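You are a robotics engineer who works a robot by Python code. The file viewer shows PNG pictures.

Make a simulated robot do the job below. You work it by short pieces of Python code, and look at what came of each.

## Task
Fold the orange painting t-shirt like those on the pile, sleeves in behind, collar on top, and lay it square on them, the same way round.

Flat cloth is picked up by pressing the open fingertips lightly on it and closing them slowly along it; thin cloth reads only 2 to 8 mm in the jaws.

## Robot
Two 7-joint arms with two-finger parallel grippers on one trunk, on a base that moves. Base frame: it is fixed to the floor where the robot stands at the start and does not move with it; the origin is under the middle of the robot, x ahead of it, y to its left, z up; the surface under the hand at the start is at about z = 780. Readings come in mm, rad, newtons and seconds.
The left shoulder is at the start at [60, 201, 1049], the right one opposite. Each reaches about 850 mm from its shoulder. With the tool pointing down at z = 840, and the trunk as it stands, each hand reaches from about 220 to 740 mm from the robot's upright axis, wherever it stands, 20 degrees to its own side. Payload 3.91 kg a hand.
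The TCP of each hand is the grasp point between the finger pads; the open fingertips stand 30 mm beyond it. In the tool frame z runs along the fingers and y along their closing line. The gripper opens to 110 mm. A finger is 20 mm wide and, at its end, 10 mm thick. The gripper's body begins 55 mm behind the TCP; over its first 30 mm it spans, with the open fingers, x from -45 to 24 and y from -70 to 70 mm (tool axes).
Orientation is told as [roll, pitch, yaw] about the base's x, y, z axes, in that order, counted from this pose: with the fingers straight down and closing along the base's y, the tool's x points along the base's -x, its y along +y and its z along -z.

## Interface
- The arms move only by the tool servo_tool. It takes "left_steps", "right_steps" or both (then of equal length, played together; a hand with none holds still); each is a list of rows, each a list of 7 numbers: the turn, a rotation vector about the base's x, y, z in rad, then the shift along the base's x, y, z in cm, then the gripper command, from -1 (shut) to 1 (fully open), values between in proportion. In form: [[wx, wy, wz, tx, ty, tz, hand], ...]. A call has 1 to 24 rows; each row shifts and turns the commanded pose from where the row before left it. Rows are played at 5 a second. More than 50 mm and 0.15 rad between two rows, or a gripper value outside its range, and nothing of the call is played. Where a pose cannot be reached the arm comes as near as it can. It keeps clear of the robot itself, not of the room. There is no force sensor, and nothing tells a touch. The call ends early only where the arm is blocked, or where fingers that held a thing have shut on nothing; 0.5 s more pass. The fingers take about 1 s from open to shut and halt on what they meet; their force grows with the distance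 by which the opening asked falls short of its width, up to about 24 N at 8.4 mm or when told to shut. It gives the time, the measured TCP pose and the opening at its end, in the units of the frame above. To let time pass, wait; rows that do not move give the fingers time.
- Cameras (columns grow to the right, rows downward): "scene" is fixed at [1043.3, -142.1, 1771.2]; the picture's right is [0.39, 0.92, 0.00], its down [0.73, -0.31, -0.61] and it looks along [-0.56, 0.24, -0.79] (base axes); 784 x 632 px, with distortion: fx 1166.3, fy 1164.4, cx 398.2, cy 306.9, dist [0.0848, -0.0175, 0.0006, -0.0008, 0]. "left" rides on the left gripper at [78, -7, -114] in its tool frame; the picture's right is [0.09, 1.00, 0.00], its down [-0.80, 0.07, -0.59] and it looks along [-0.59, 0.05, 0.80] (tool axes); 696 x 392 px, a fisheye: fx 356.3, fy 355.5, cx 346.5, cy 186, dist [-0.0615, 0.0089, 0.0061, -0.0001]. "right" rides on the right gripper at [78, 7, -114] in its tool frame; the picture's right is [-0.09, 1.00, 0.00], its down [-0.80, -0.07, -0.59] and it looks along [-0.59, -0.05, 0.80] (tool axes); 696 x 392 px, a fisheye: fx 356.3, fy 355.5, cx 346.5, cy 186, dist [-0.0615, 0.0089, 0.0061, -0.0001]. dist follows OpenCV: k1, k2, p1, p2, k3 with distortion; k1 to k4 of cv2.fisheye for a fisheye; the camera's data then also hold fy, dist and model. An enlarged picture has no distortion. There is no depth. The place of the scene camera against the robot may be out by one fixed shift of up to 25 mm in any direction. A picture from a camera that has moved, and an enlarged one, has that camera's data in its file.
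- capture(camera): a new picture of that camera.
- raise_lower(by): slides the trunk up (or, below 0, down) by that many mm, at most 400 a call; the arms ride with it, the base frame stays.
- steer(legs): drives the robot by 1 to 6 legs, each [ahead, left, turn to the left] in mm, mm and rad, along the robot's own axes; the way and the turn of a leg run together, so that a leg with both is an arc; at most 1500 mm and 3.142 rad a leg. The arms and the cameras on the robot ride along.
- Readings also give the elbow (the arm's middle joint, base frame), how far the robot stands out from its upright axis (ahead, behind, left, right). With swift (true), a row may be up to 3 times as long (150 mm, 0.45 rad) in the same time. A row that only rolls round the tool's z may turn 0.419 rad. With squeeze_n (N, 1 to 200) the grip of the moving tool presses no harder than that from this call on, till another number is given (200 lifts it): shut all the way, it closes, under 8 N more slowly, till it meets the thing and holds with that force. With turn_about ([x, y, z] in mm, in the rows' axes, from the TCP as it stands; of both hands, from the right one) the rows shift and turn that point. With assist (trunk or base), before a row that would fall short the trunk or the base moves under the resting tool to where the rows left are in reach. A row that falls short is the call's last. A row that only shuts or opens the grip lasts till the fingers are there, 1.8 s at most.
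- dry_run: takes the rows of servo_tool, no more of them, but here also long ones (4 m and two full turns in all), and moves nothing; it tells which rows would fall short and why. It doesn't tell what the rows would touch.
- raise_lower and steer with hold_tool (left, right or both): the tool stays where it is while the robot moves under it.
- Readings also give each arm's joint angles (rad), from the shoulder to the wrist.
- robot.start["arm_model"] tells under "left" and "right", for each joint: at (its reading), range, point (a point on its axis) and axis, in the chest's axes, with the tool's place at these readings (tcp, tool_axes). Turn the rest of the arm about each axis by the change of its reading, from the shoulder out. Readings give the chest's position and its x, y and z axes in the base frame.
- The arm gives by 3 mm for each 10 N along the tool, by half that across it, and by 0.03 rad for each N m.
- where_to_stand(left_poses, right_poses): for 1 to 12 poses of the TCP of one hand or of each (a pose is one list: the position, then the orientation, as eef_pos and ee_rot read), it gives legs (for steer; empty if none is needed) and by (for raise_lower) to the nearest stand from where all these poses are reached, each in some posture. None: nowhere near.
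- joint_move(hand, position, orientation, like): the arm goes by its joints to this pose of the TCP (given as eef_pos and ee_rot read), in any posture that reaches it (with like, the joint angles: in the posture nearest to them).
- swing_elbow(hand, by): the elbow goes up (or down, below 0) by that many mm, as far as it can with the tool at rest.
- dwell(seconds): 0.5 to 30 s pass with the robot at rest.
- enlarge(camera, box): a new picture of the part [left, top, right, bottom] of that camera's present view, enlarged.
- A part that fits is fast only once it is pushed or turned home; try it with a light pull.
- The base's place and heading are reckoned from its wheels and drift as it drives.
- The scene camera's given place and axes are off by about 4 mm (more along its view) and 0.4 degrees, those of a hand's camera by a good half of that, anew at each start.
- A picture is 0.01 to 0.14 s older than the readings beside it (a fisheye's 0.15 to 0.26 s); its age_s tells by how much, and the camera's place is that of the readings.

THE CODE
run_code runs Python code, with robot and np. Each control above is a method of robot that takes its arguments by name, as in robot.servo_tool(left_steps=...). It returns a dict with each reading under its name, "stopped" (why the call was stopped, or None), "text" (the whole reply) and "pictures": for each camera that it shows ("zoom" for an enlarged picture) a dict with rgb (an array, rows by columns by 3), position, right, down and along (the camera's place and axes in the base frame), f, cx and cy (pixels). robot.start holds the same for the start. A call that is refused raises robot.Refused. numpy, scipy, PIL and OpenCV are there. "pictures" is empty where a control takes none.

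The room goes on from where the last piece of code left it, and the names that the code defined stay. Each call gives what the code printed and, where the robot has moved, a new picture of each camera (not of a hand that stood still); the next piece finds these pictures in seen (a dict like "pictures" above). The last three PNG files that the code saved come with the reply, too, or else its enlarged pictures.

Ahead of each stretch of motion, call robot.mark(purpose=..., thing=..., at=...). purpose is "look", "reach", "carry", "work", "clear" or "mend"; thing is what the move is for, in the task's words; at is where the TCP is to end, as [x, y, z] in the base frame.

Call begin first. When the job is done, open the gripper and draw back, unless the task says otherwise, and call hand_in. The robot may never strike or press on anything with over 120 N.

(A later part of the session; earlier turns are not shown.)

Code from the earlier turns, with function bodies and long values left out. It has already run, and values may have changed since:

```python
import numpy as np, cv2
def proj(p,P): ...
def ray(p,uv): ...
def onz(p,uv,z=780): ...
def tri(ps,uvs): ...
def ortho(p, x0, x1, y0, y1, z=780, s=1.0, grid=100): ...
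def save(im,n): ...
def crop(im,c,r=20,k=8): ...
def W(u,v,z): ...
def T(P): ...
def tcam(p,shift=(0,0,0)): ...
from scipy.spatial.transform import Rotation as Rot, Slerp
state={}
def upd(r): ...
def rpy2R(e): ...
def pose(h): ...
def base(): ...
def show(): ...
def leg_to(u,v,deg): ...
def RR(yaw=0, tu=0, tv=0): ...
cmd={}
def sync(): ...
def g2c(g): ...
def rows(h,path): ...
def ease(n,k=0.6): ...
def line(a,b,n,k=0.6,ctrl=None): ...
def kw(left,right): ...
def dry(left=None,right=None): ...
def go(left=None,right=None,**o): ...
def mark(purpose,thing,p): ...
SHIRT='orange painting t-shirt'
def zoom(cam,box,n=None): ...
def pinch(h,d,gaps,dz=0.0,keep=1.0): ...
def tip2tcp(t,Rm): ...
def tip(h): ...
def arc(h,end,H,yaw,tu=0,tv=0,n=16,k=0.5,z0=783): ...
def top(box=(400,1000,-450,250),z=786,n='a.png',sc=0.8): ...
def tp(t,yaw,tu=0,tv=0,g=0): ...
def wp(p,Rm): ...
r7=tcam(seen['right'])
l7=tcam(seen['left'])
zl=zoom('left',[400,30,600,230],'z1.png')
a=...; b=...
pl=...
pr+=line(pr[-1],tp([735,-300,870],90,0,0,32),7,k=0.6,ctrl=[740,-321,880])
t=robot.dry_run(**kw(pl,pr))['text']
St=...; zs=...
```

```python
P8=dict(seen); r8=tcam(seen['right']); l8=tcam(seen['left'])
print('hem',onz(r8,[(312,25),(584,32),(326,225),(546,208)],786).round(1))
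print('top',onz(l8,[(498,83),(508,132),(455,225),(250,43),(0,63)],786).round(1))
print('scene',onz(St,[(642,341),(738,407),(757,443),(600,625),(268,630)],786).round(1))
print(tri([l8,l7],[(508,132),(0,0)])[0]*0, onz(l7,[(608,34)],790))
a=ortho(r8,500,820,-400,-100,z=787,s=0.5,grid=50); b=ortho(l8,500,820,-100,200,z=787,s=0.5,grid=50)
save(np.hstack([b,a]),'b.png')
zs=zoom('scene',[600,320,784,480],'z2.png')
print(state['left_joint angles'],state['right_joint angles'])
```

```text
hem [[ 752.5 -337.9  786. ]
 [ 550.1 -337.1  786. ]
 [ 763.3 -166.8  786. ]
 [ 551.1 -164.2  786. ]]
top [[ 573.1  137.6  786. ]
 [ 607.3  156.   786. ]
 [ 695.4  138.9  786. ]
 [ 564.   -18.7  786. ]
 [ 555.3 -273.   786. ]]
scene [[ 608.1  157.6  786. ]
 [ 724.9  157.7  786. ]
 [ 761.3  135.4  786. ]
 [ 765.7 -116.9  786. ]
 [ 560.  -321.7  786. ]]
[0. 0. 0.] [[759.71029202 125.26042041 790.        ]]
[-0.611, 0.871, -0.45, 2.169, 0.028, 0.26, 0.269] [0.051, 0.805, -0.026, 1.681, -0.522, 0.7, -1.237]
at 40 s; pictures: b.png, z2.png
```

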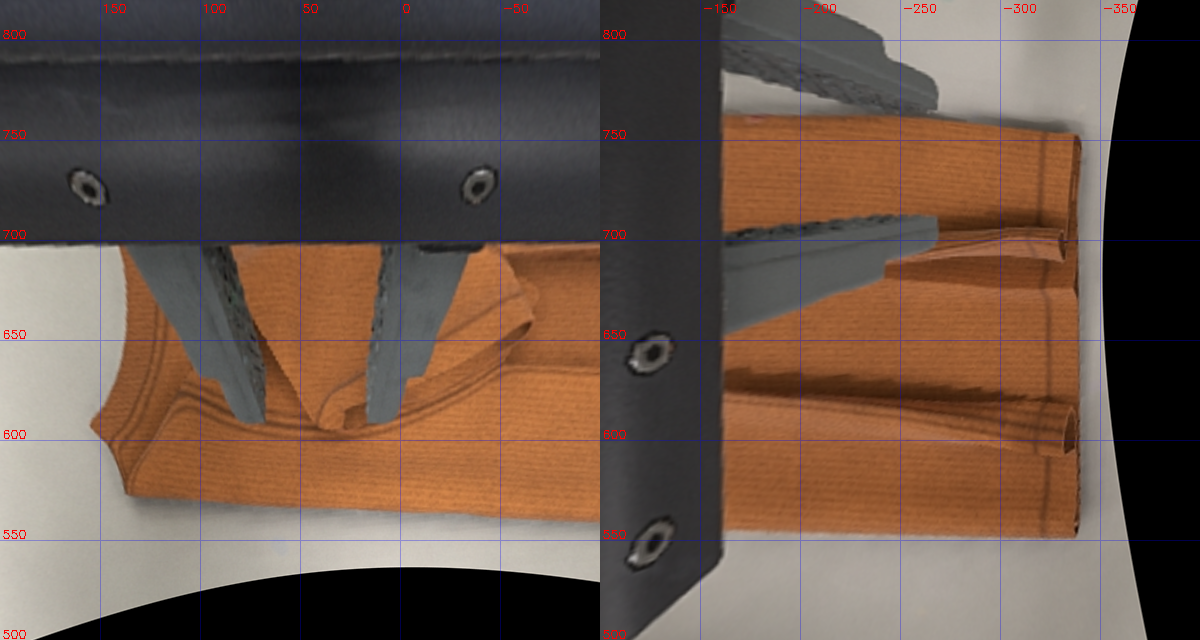

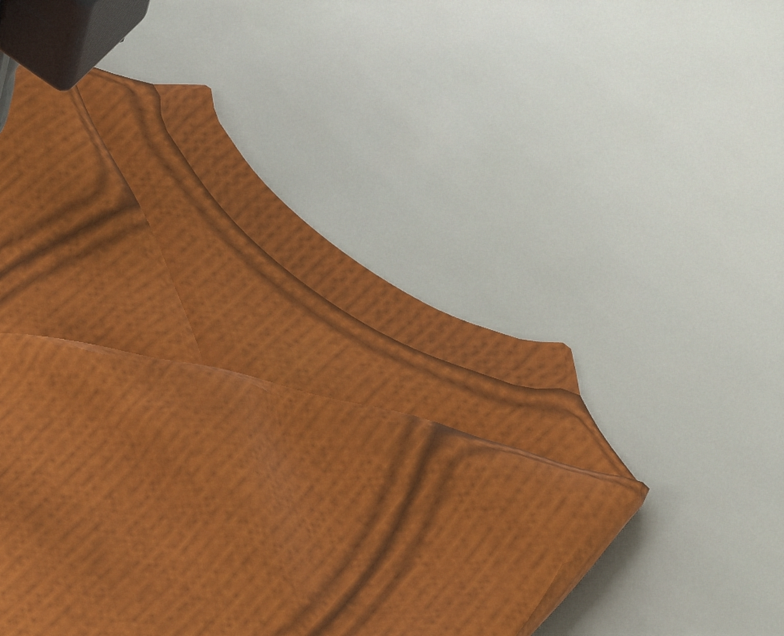

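```python
pl=line(cmd['left'],([587,106,850],RR(0),37),14,k=0.8)
pr=line(cmd['right'],([748,103,850],RR(179.9),37),14,k=0.5,ctrl=[755,20,905])
print(robot.dry_run(**kw(pl,pr))['text'])
def tri_arc(a,b,H,yaw,tv,n,R_from=None,pw=1.45,k=0.55,tu=0):
    a=np.asarray(a,float);b=np.asarray(b,float);out=[]
    sl=Slerp([0,1],Rot.from_matrix([RR(yaw) if R_from is None else R_from,RR(yaw,tu,tv)]))
    for t in ease(n,k):
        t=min(t,1); x=2*t-1; p=a+(b-a)*t; p[2]+=H*(1-abs(x)**pw); Rm=sl(max(0,(t-0.3)/0.7)).as_matrix()
        out.append((tip2tcp(p,Rm),Rm,0))
    return out
for tv in(-15,-25,-35):
    al=[pl[-1]]+tri_arc([587,94,786],[572,-278,800],172,0,tv,12); ar=[pr[-1]]+tri_arc([748,91,786],[733,-278,800],172,179.9,tv,12)
    al=pl[3:12:2]+al; ar=pr[3:12:2]+ar
    print(tv,robot.dry_run(**kw(al,ar))['text'])
```

```text
every row is in reach
-15 every row is in reach
-25 every row is in reach
-35 every row is in reach
at 40 s; pictures: scene
```

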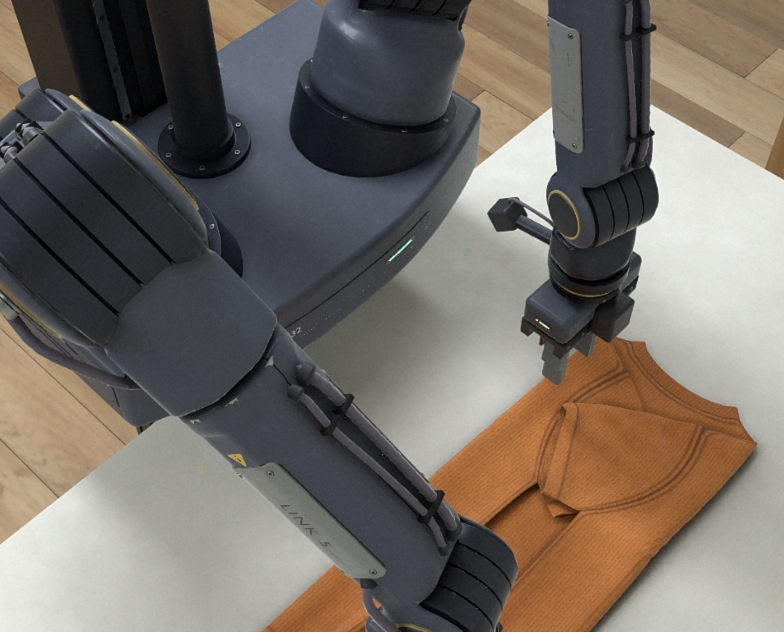

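```python
def segd(a,b,c,d):
    t=np.linspace(0,1,41)[:,None]; A=a+(b-a)*t; B=c+(d-c)*t
    return np.min(np.linalg.norm(A[:,None]-B[None],axis=2))
def armgap():
    S_={}
    for h in('left','right'):
        p,Rm=pose(h); S_[h]=(T(state[h+'_elbow']),p+Rm@[0,0,205.],p+Rm@[0,0,60.])
    l,r_=S_['left'],S_['right']
    return [round(segd(l[i],l[i+1],r_[j],r_[j+1])) for i in(0,1) for j in(0,1)]
mark('reach',SHIRT,[587,106,816])
r=go(pl[:11],pr[:11]); show(); print(armgap())
```

```text
left err [-0.4  0.4  0. ] ang [-0.1  0.2  0. ] at [587.2  98.  853.4] gap 35.2
right err [-0.8  0.1  0.4] ang [-0.3 -0.   0. ] at [748.8  70.1 866.6] gap 34.8
left [587.2  98.  853.4] rpy [-0.1  0.2  0. ] gap 35.2 elbow [ 540.  105. 1368.]
right [748.8  70.1 866.6] rpy [3.000e-01 1.000e-01 1.654e+02] gap 34.8 elbow [ 600. -157. 1230.]
base (array([239.5503692 , -68.94897111]), np.float64(-0.21087131281939955)) chest z 1128.8 stopped None t 43.6
[155, 163, 156, 163]
at 44 s; pictures: scene, right, left
```

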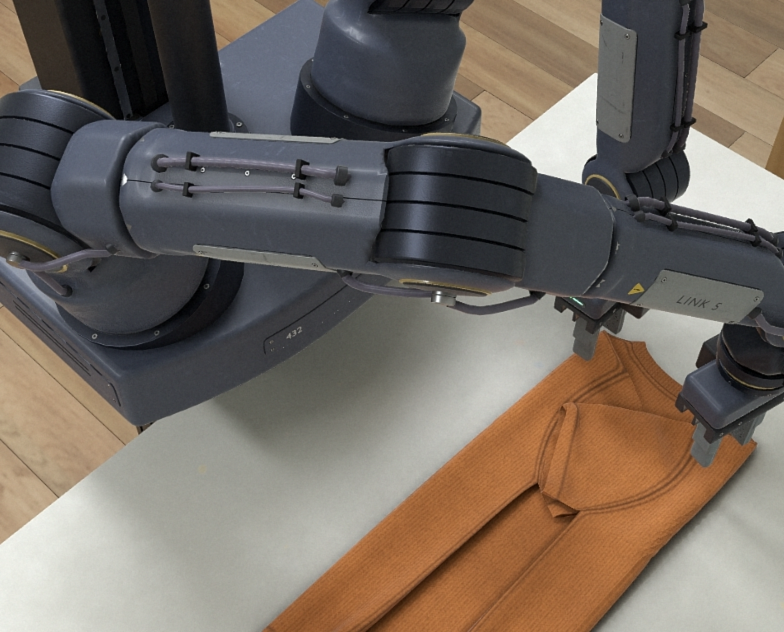

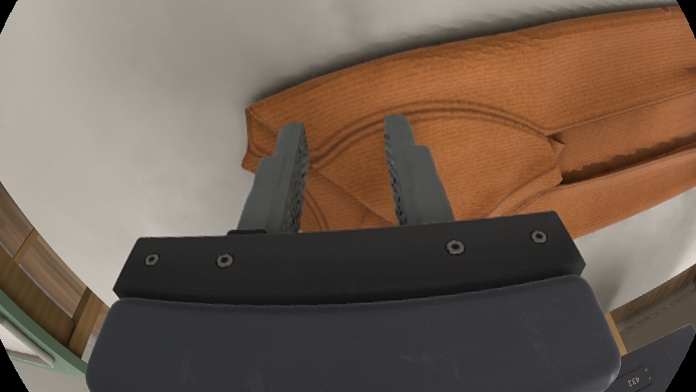

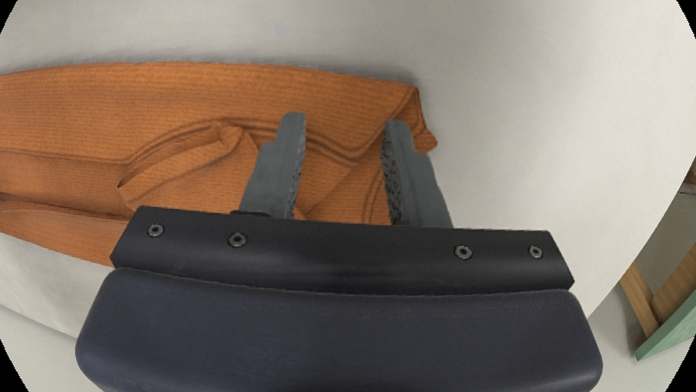

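```python
P9=dict(seen); r9=tcam(seen['right']); l9=tcam(seen['left'])
print(tri([l8,l9],[(498,83),(417,87)]),tri([l8,l9],[(508,132),(437,144)]),tri([r9,l7],[(246,108),(608,34)]))
a=ortho(r9,660,800,20,180,z=789,s=0.3,grid=20); b=ortho(l9,520,660,20,180,z=789,s=0.3,grid=20)
save(np.vstack([a,b]),'b.png')
```

```text
(array([569.76271431, 132.46855092, 795.77125304]), [0.5748257764326543, 0.5748257764324686]) (array([603.04950505, 150.8605255 , 794.09377707]), [0.5102687623950904, 0.5102687623950964]) (array([762.86405007, 127.00191974, 787.81406039]), [1.9617301430825396, 1.9617301430825673])
at 44 s; pictures: b.png
```

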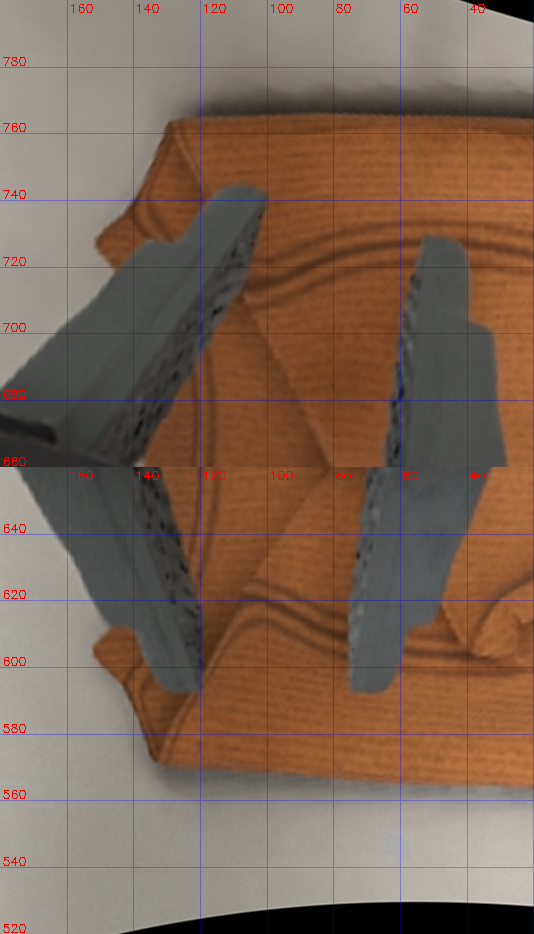

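```python
pl=line(cmd['left'],([586.5,103.5,813],RR(0),37),7,k=0.9,ctrl=[586.5,103.5,845])
pr=line(cmd['right'],([750,99.5,813.5],RR(179.9),37),7,k=0.9,ctrl=[750,99.5,860])
mark('reach',SHIRT,pl[-1][0])
r=go(pl,pr); print(armgap())
```

```text
left err [-0.4  0.2  2.1] ang [-0.1  0.3  0. ] at [586.1 103.7 815.1] gap 35.2
right err [-0.7  0.4  2.4] ang [ 0.1 -0.2 -0. ] at [749.3  99.9 815.9] gap 36.8
[140, 162, 145, 162]
at 46 s; pictures: scene, right, left
```

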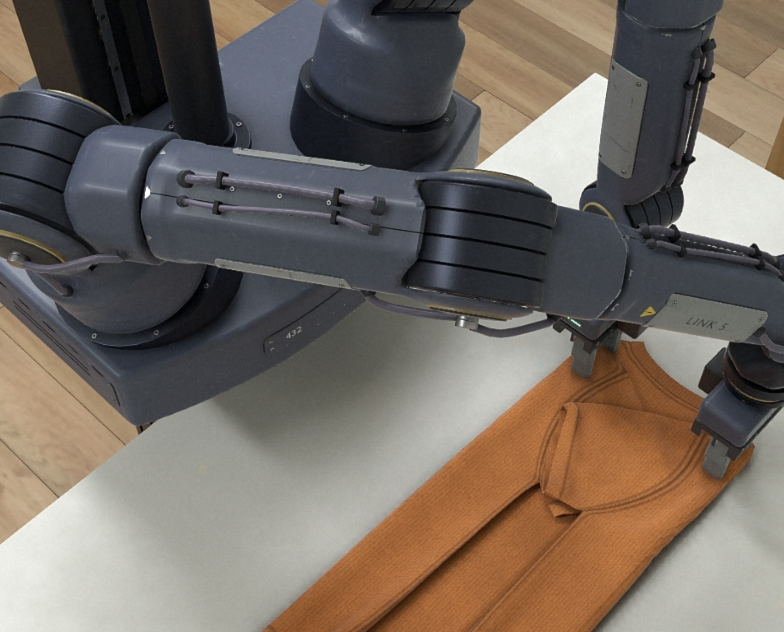

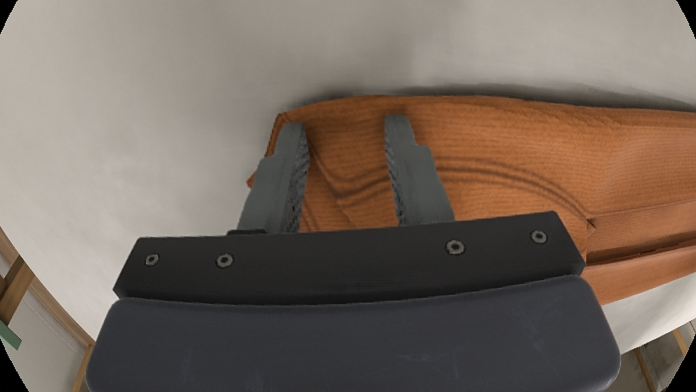

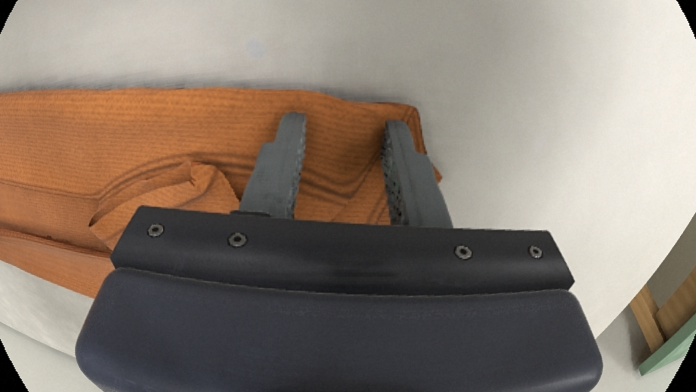

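```python
def pinch2(h,d,gaps,gmin,dz=0.0,lead=1):
    p,Rm,g0=cmd[h]; out=[]; d=np.asarray(d,float)
    for i,g in enumerate(gaps):
        ga=0.5*(max(g,gmin)+max(gaps[min(i+lead,len(gaps)-1)],gmin))
        out.append((p+d*(g0-ga)/2+[0,0,dz*min(1,(i+1)/2)],Rm,g))
    return out
G=[33,29,25,21,17,13,0,0,0]
mark('reach',SHIRT,[586,90,813])
r=go(pinch2('left',[0,-1,0],G,10),pinch2('right',[0,-1,0],G,10))
zr=zoom('right',[250,50,430,230],'z1.png'); zl=zoom('left',[260,50,440,230],'z2.png')
```

```text
left err [-0.3 -0.   1.9] ang [-0.1  0.2 -0.2] at [586.2  90.  814.9] gap 6.2
right err [0.3 0.7 2.9] ang [ 0.2 -0.2  0.2] at [750.3  86.7 816.4] gap 6.0
at 53 s; pictures: scene, right, left, z1.png, z2.png
```

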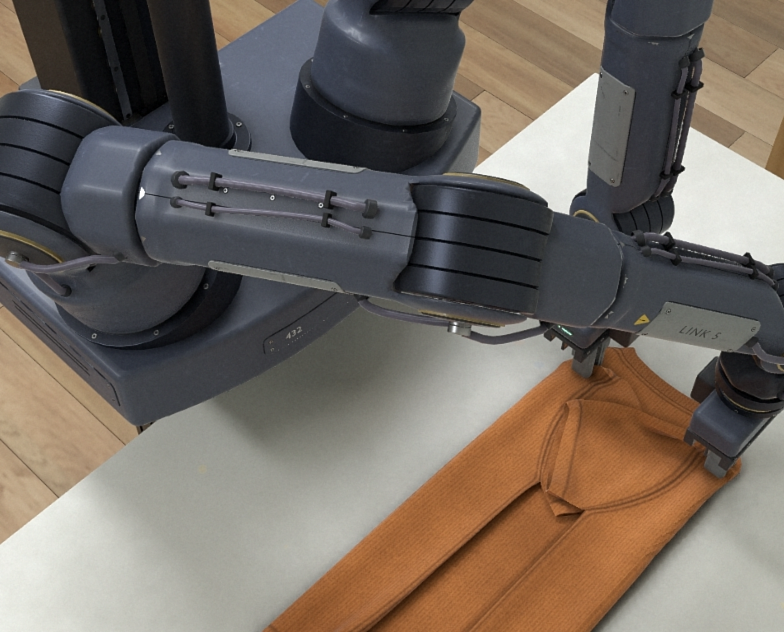

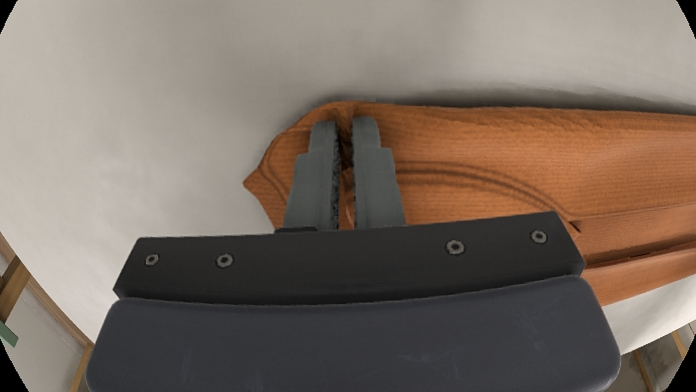

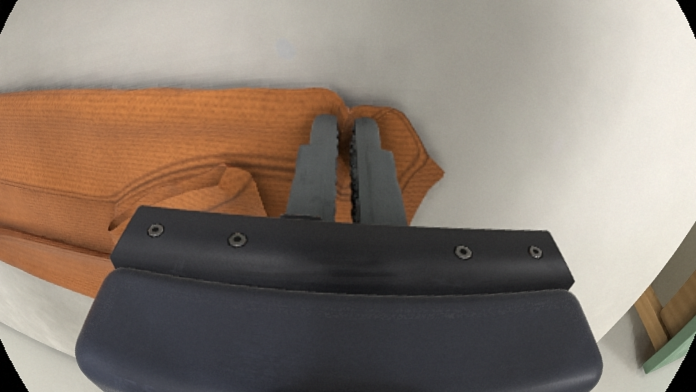

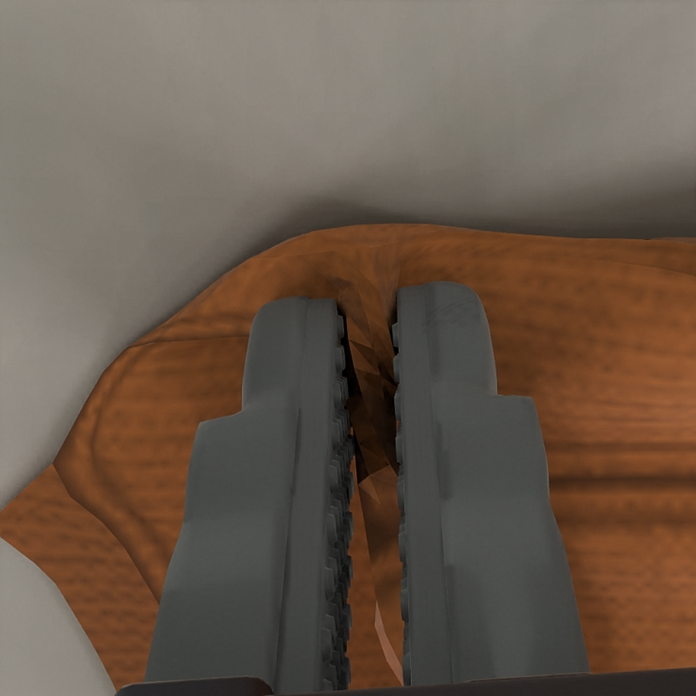

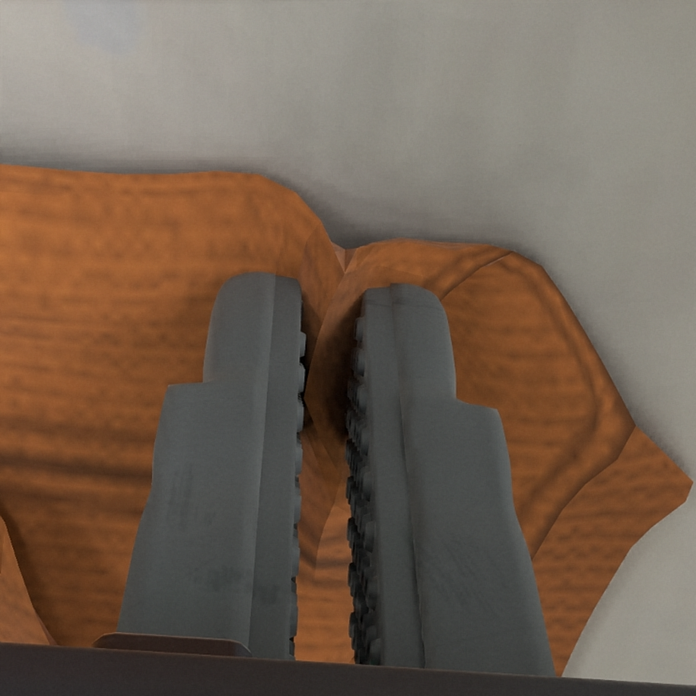

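```python
al=tri_arc([586.5,90,786],[571,-277,801],168,0,-30,22); ar=tri_arc([750,86,786.5],[734.5,-278,801],168,179.9,-30,22)
t=robot.dry_run(**kw(al,ar))['text']; print(t)
if t.startswith('every'):
    mark('work',SHIRT,al[-1][0])
    r=go(al,ar); show(); print(armgap()); St=top(z=795)
```

```text
every row is in reach
left err [ 0.2 -1.   0.6] ang [ 0.  -0.  -0.1] at [ 571.2 -293.   827.6] gap 5.5
right err [-1.1  0.7  0.9] ang [ 0.2  0.1 -0. ] at [ 733.4 -292.3  827.9] gap 3.8
left [ 571.2 -293.   827.6] rpy [30.   0.  -0.1] gap 5.5 elbow [ 415. -185. 1179.]
right [ 733.4 -292.3  827.9] rpy [-30.2  -0.2 179.9] gap 3.8 elbow [ 505. -538. 1166.]
base (array([239.5503692 , -68.94897111]), np.float64(-0.21087131281939955)) chest z 1128.1 stopped None t 58.3
[112, 163, 112, 162]
at 58 s; pictures: scene, right, left, a.png
```

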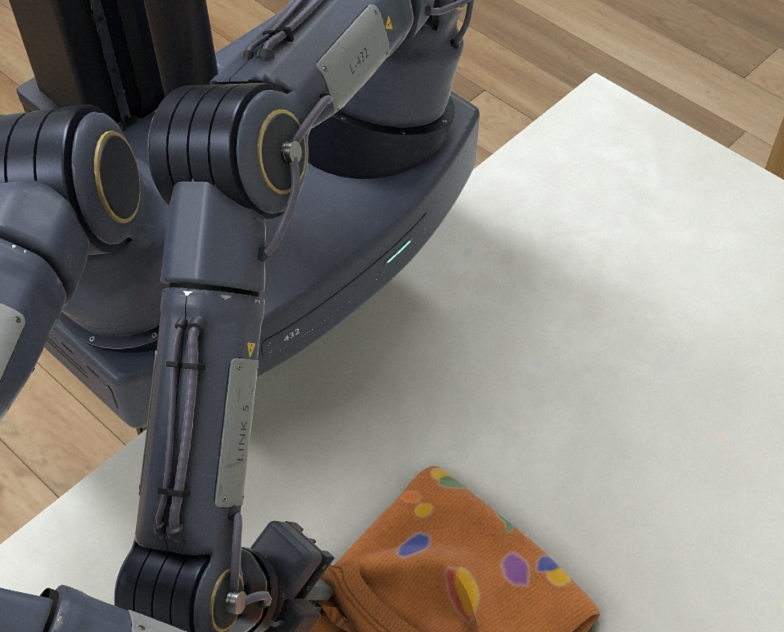

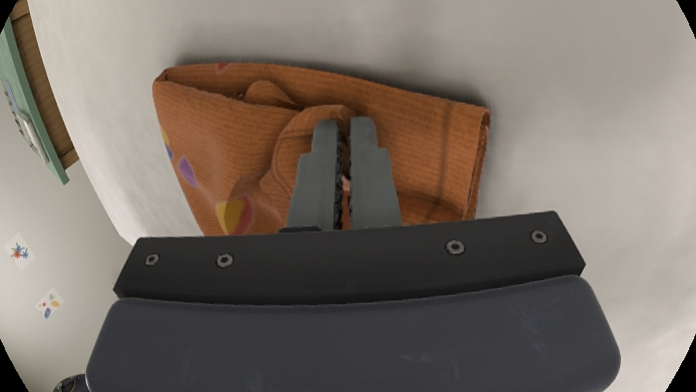

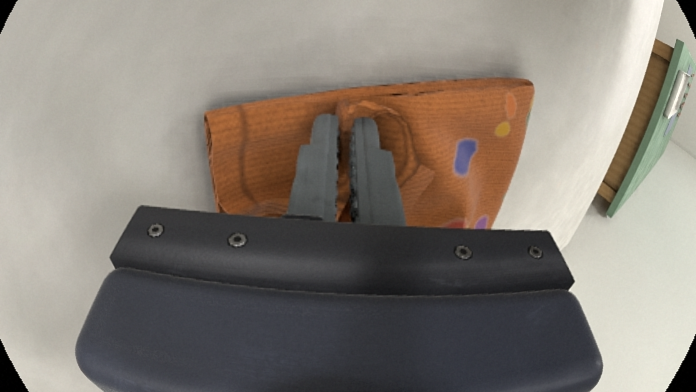

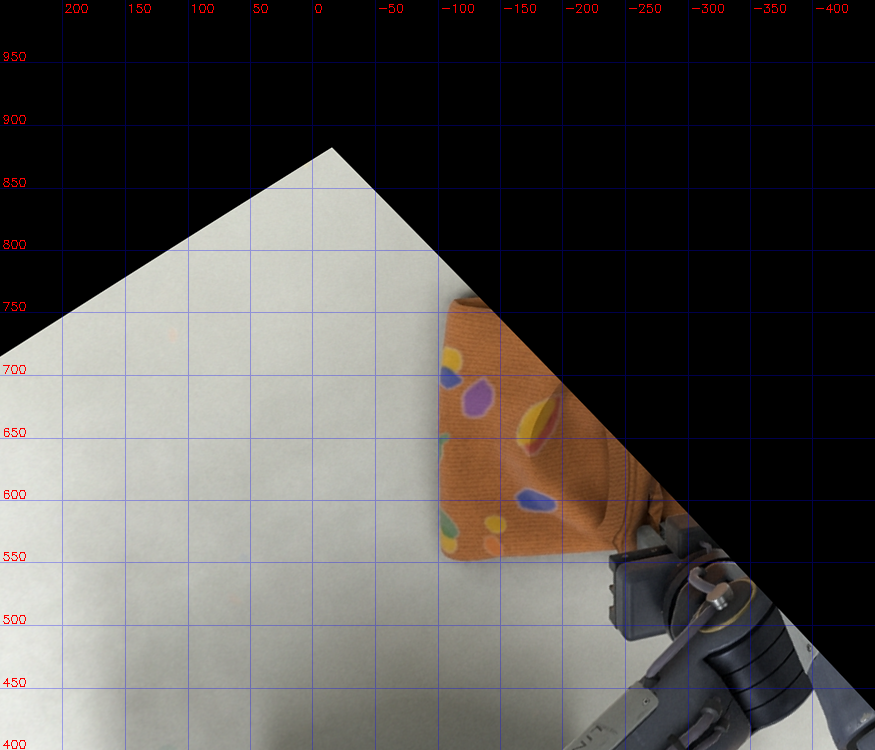

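```python
P10=dict(seen); r10=tcam(seen['right']); l10=tcam(seen['left'])
a=ortho(r10,650,800,-400,-60,z=793,s=0.4,grid=20); b=ortho(l10,520,670,-400,-60,z=793,s=0.4,grid=20)
save(np.vstack([a,b]),'b.png')
zr=zoom('right',[140,30,400,260],'z1.png'); zs=zoom('scene',[290,440,620,632],'z2.png')
print('hem',onz(r10,[(489,110)],786),onz(l10,[(204,116)],786))
```

```text
hem [[ 750.39022046 -338.06638138  786.        ]] [[ 555.96436592 -339.64070037  786.        ]]
at 58 s; pictures: b.png, z1.png, z2.png
```

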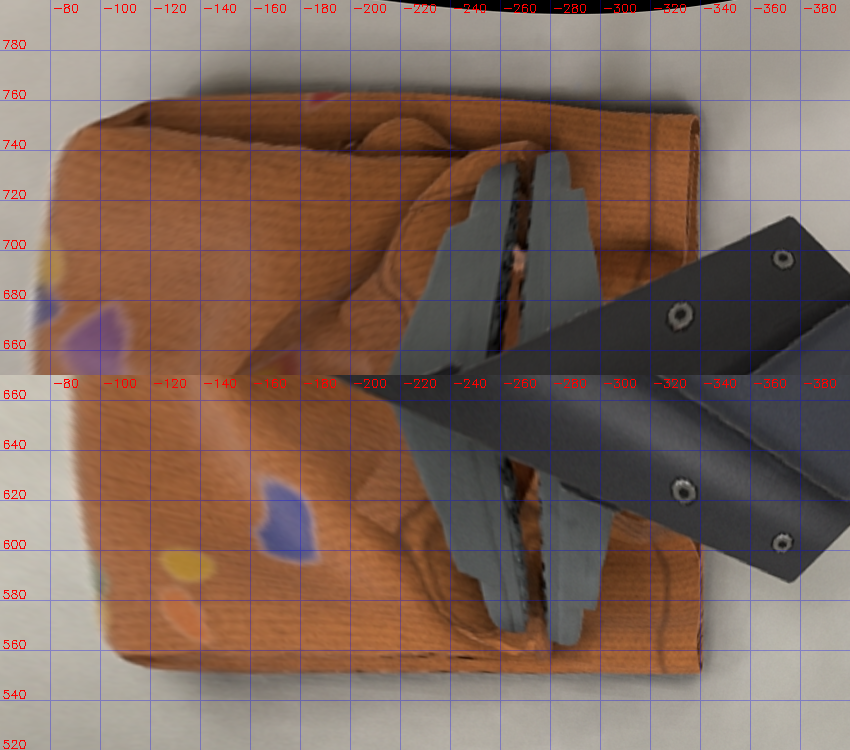

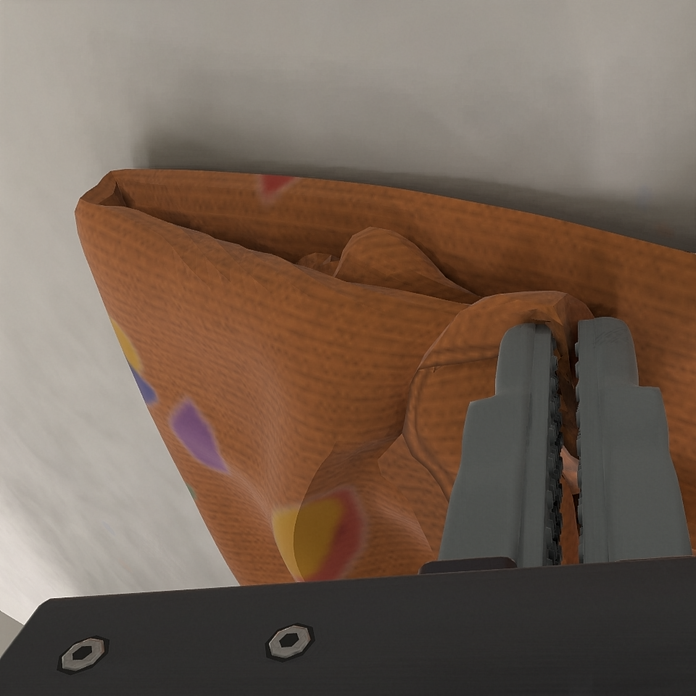

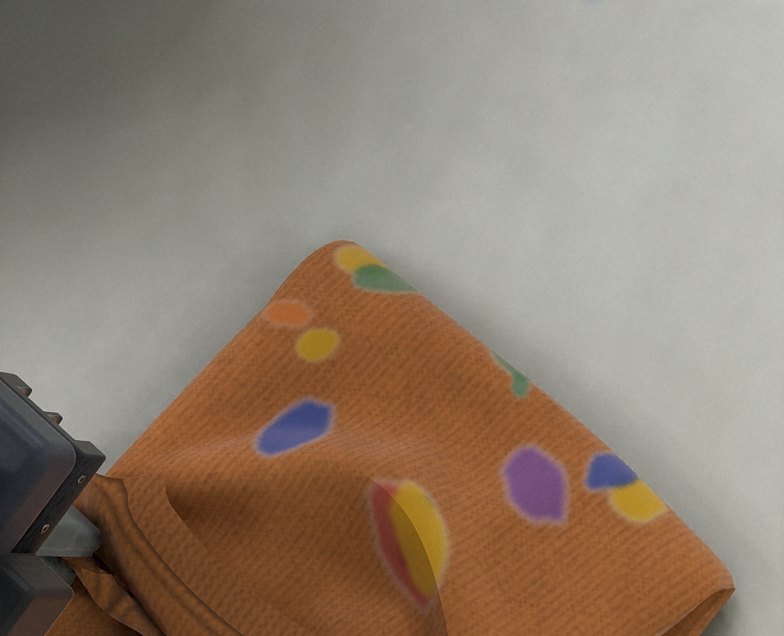

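```python
zl=zoom('left',[320,70,540,260],'z1.png')
print('blue',tri([zs,l10],[(296,427),(465,156)]))
print('yel small',tri([zs,l10],[(317,344),(503,129)]))
print('orange',tri([zs,l10],[(288,313),(511,104)]))
print('purple',tri([zs,zr],[(535,484),(197,436)]))
print('yellow',tri([zs,zr],[(410,535),(310,535)]))
print('neck near',tri([zs,l10],[(165,477),(433,172)]))
```

```text
blue (array([ 603.13766726, -181.52282837,  800.46087461]), [2.11016092396684, 2.1101609239671024])
yel small (array([ 585.52276428, -150.79435736,  803.72608058]), [1.336186734123561, 1.3361867341236418])
orange (array([ 567.18561474, -147.75251271,  801.98949254]), [0.9054022891566618, 0.9054022891565776])
purple (array([ 684.98123075, -140.07585455,  813.37724332]), [0.7195466409403237, 0.7195466409402612])
yellow (array([ 666.71293992, -189.9193771 ,  819.97920299]), [0.9865473521537436, 0.9865473521539422])
neck near (array([ 588.50134824, -236.64534347,  822.10653555]), [1.0960037993085943, 1.096003799308591])
at 58 s; pictures: z1.png
```

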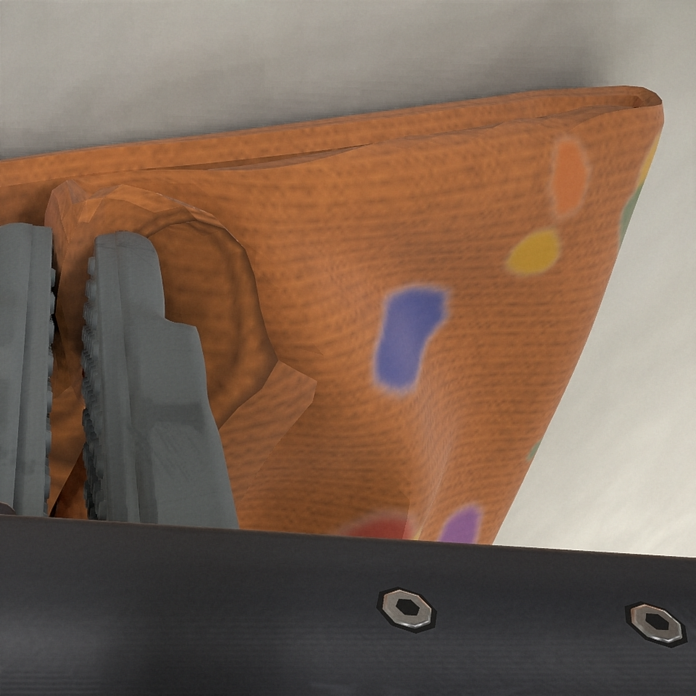

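```python
seq=[(-275,803,-28,14),(-270,806,-26,28),(-265,810,-24,42),(-259,813,-21,56),(-254,813,-16,68),(-252,810,-10,72),(-252,806,-4,72),(-258,804,0,72),(-272,803,0,72),(-289,802.5,0,72),(-307,802,0,72),(-325,801,0,72),(-343,800,0,72),(-360,799,0,72),(-374,800,0,72),(-380,810,0,72),(-375,830,0,72),(-360,850,0,72),(-345,860,0,72)]
ul=np.interp(range(len(seq)),[0,3,7],[571,571,576]); ur=np.interp(range(len(seq)),[0,3,7],[734.5,734.5,732])
pl=[tp([u,v,z],0,0,t,g) for u,(v,z,t,g) in zip(ul,seq)]; pr=[tp([u,v,z],179.9,0,t,g) for u,(v,z,t,g) in zip(ur,seq)]
t=robot.dry_run(**kw(pl,pr))['text']; print(t)
if t.startswith('every'):
    mark('clear',SHIRT,pl[-1][0])
    r=go(pl,pr); show(); print(armgap()); St=top(z=800)
```

```text
every row is in reach
left err [ 0.3 -1.6  0.3] ang [ 0.1 -0.2 -0.2] at [ 576.3 -346.6  890.3] gap 72.2
right err [-0.7  0.   0.9] ang [ 0.1  0.1 -0. ] at [ 731.3 -345.   890.9] gap 72.5
left [ 576.3 -346.6  890.3] rpy [ 0.1 -0.2 -0.2] gap 72.2 elbow [ 422. -146. 1283.]
right [ 731.3 -345.   890.9] rpy [-1.000e-01 -1.000e-01  1.799e+02] gap 72.5 elbow [ 520. -473. 1289.]
base (array([239.5503692 , -68.94897111]), np.float64(-0.21087131281939955)) chest z 1127.8 stopped None t 62.7
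[115, 156, 115, 155]
at 63 s; pictures: scene, right, left, a.png
```

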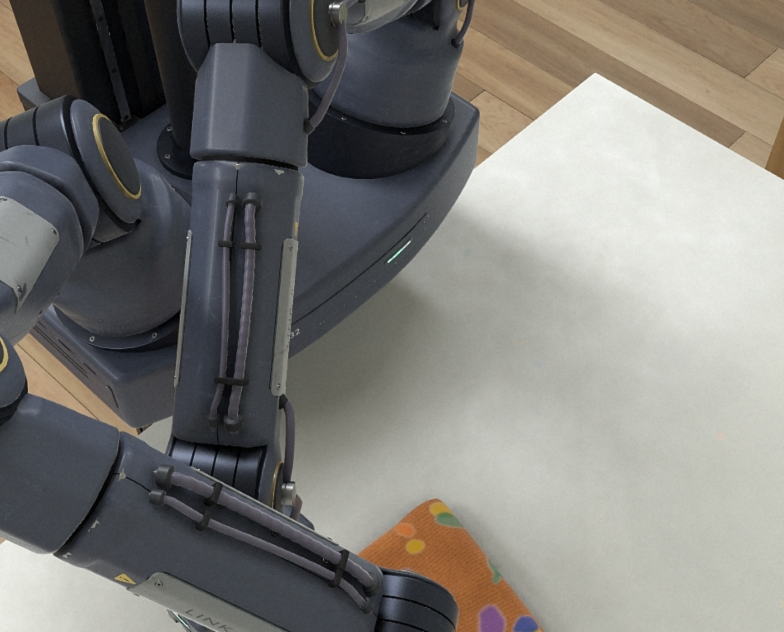

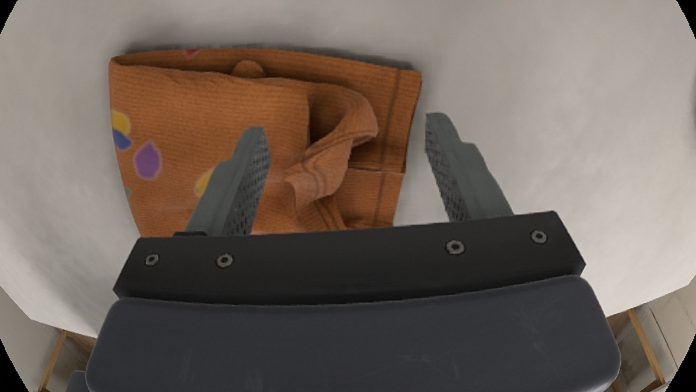

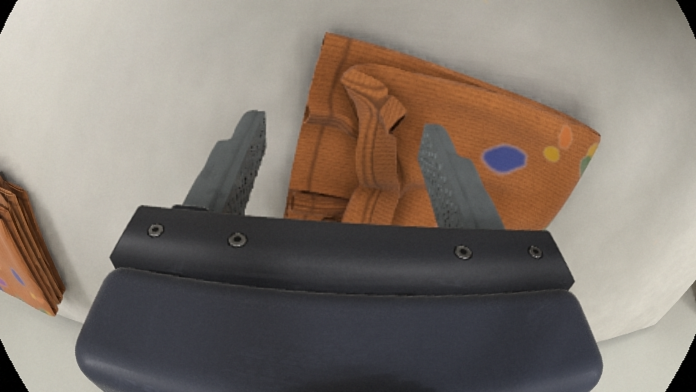

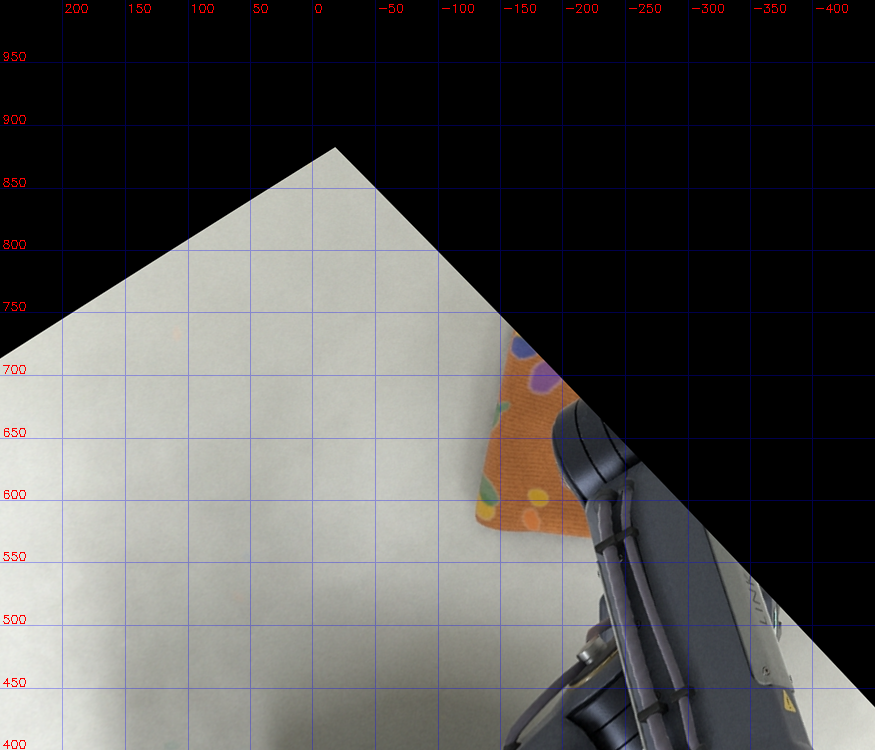

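```python
P11=dict(seen); r11=tcam(seen['right']); l11=tcam(seen['left'])
a=ortho(r11,520,820,-440,-100,z=800,s=0.5,grid=20); b=ortho(l11,520,820,-440,-100,z=800,s=0.5,grid=20)
save(np.hstack([a,b]),'b.png')
zr=zoom('right',[215,30,435,250],'z1.png'); zl=zoom('left',[265,20,475,230],'z2.png')
```

```text
at 63 s; pictures: b.png, z1.png, z2.png
```

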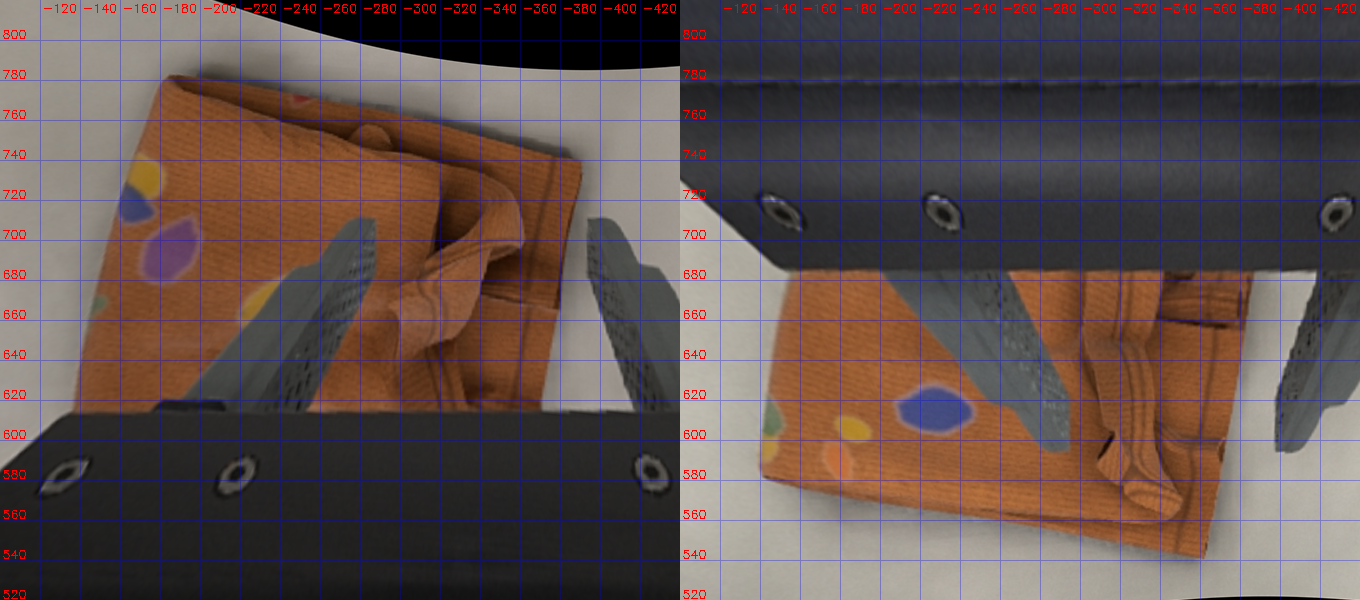

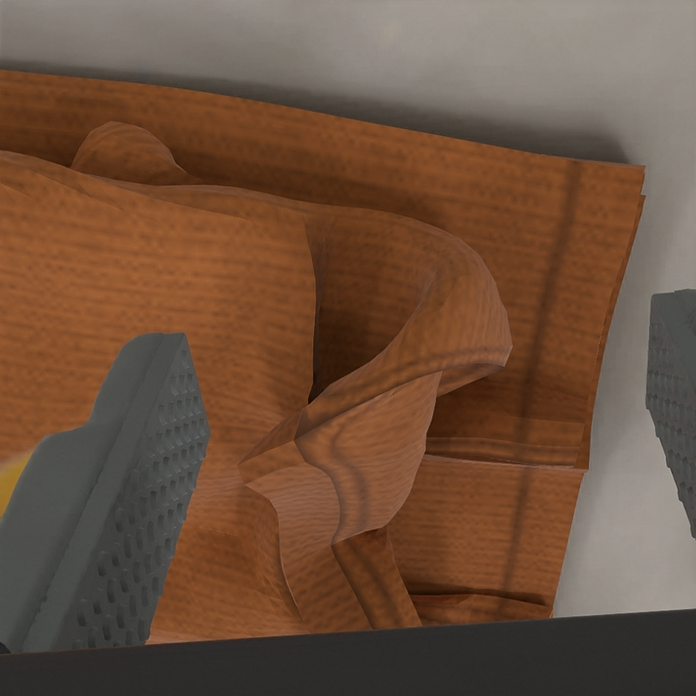

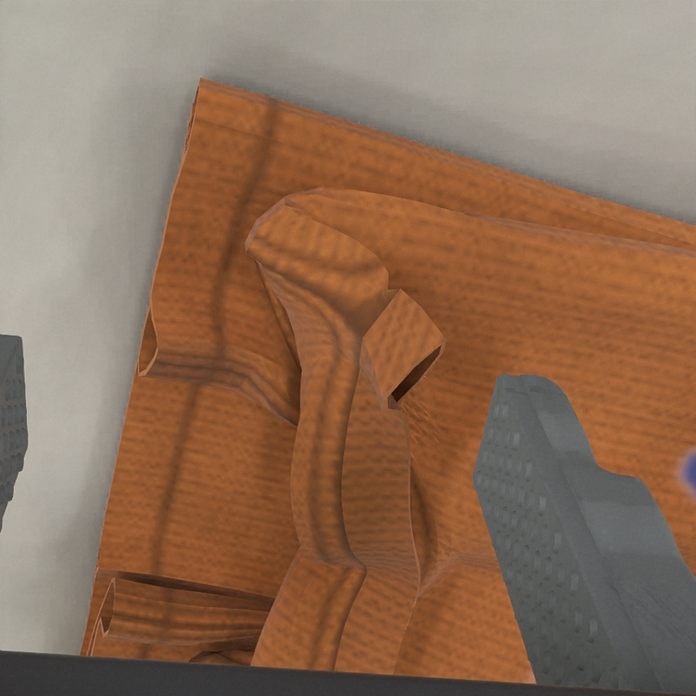

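```python
for k,a,b in[('kink',(333,545),(364,566)),('edge',(288,578),(419,590)),('kink fold',(388,527),(300,557)),('hem ridge',(553,612),(100,575))]:
    print(k,tri([zr,zl],[a,b]))
def sweep(cams,box,zs_=np.arange(780,840,1.0),sc=0.5,win=15):
    sco=[]
    for z in zs_:
        ims=[]
        for c in cams:
            g=ortho(c,*box,z=z,s=sc,grid=0).astype(np.float32); m=(g[...,0]>g[...,2]*1.3+5).astype(np.float32)
            g=np.log(g[...,0]+g[...,1]+10); g=cv2.GaussianBlur(g,(0,0),1.0)-cv2.GaussianBlur(g,(0,0),5); ims.append((g*m,m))
        (a,ma),(b,mb)=ims; f=lambda x:cv2.GaussianBlur(x,(0,0),win/2.5)
        sco.append(f(a*b)/np.sqrt(f(a*a)*f(b*b)+1e-10)*(f(ma*mb)>0.9))
    sco=np.array(sco); return zs_[sco.argmax(0)],sco.max(0)
def showh(H,C,box,sc,n,lo=780,hi=835,th=0.45):
    im=cv2.applyColorMap(np.clip((H-lo)/(hi-lo)*255,0,255).astype(np.uint8),cv2.COLORMAP_JET)[...,::-1].copy(); im[C<th]=0
    for u in range(int(box[0])+20,int(box[1]),20):
        for v in range(int(box[2])+20,int(box[3]),20):
            i,j=int((box[1]-u)/sc),int((box[3]-v)/sc); m=C[i-6:i+7,j-6:j+7]>th
            if m.mean()>0.4: cv2.putText(im,str(int(np.median(H[i-6:i+7,j-6:j+7][m]))),(j-12,i+4),0,0.38,(255,255,255),1)
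    save(im,n)
zr2=zoom('right',[105,30,435,250],'z1.png'); zl2=zoom('left',[275,20,610,240],'z2.png')
box=(520,820,-440,-100); H,C=sweep([zr2,zl2],box); showh(H,C,box,0.5,'h.png')
```

```text
kink (array([ 647.64958707, -314.77320087,  802.45663342]), [1.2220751783649626, 1.222075178365056])
edge (array([ 646.00842528, -303.20915321,  812.70244214]), [0.7350529968368114, 0.7350529968366968])
kink fold (array([ 649.17372574, -329.79913891,  798.38924636]), [1.6707428151070567, 1.6707428151070831])
hem ridge (array([ 638.35505268, -373.20264597,  824.15558298]), [4.347809507498492, 4.3478095074985115])
at 63 s; pictures: z1.png, z2.png, h.png
```

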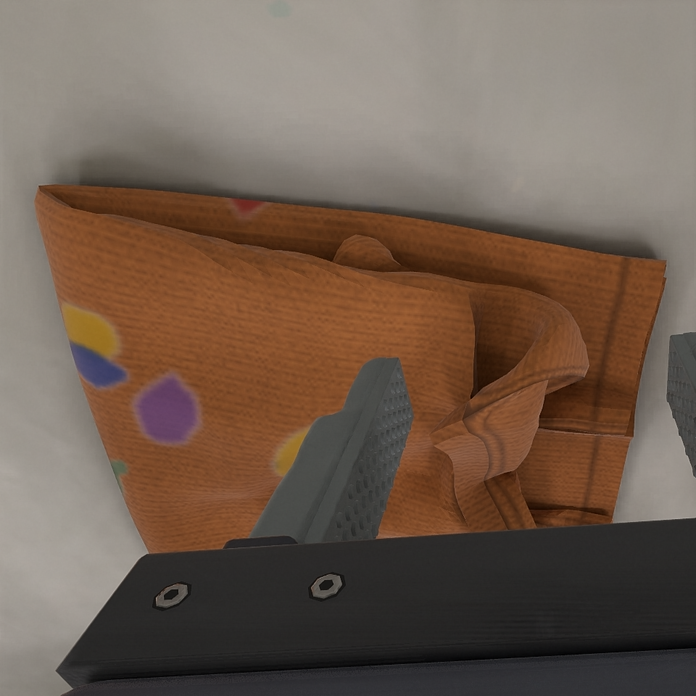

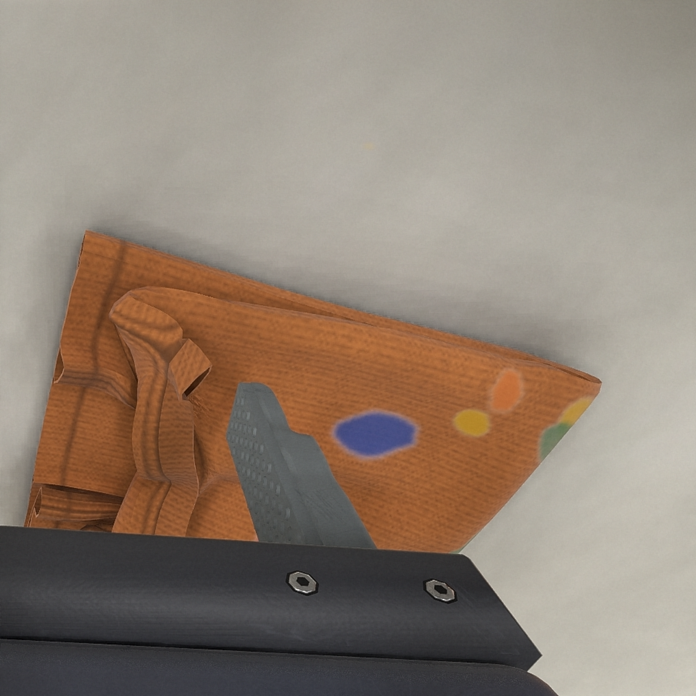

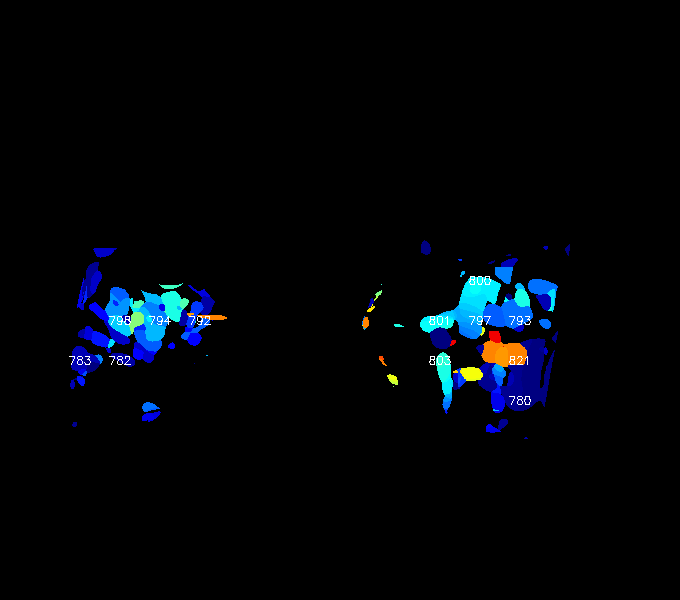

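```python
zs=zoom('scene',[350,480,560,632],'z3.png')
print('purple',tri([St,zr2],[(491,619),(167,410)]))
print('orange',tri([St,zl2],[(405,531),(507,390)]))
print('yel',tri([St,zl2],[(414,547),(472,422)]))
print('green',tri([St,zr2],[(495,577),(119,468)]))
print('hem corners',onz(zr2,[(665,262)],787),onz(zl2,[(85,231)],787),'fold corners',onz(zr2,[(38,186)],792),onz(zl2,[(601,382)],792))
for z in(800,810,820,830):
    print(z,'far tip',onz(zr,[(238,462)],z)[0,:2].round(),'far sh',onz(zr,[(510,355)],z)[0,:2].round(),'ridge',onz(zr,[(307,225),(317,390)],z)[:,:2].round().tolist(),'near tip',onz(zl,[(441,345),(394,407)],z)[:,:2].round().tolist(),'near sh',onz(zl,[(248,245)],z)[0,:2].round())
zr3=zoom('right',[270,70,390,190],'z1.png'); zr4=zoom('right',[150,35,320,135],'z2.png')
```

```text
purple (array([ 696.12861783, -185.1030069 ,  800.22858966]), [1.2666693345604465, 1.2666693345605304])
orange (array([ 587.70241177, -178.1907464 ,  802.07762122]), [1.8076719531331518, 1.8076719531334249])
yel (array([ 604.43580364, -184.25880094,  801.39537418]), [2.3134688137962733, 2.31346881379624])
green (array([ 674.9856523 , -157.21201882,  808.96517288]), [1.910435624459486, 1.9104356244591787])
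hem corners [[ 734.29890229 -393.29539633  787.        ]] [[ 544.13937253 -362.09194714  787.        ]] fold corners [[ 781.13905978 -177.5608955   792.        ]] [[ 585.46355486 -132.13511999  792.        ]]
800 far tip [ 674. -293.] far sh [ 698. -362.] ridge [[733.0, -320.0], [693.0, -316.0]] near tip [[589.0, -308.0], [605.0, -315.0]] near sh [ 571. -350.]
810 far tip [ 681. -296.] far sh [ 703. -362.] ridge [[737.0, -322.0], [698.0, -318.0]] near tip [[585.0, -310.0], [600.0, -317.0]] near sh [ 568. -351.]
820 far tip [ 687. -299.] far sh [ 709. -361.] ridge [[740.0, -323.0], [704.0, -320.0]] near tip [[580.0, -312.0], [594.0, -319.0]] near sh [ 564. -351.]
830 far tip [ 694. -302.] far sh [ 714. -361.] ridge [[744.0, -325.0], [710.0, -321.0]] near tip [[576.0, -314.0], [589.0, -321.0]] near sh [ 560. -351.]
at 63 s; pictures: z3.png, z1.png, z2.png
```

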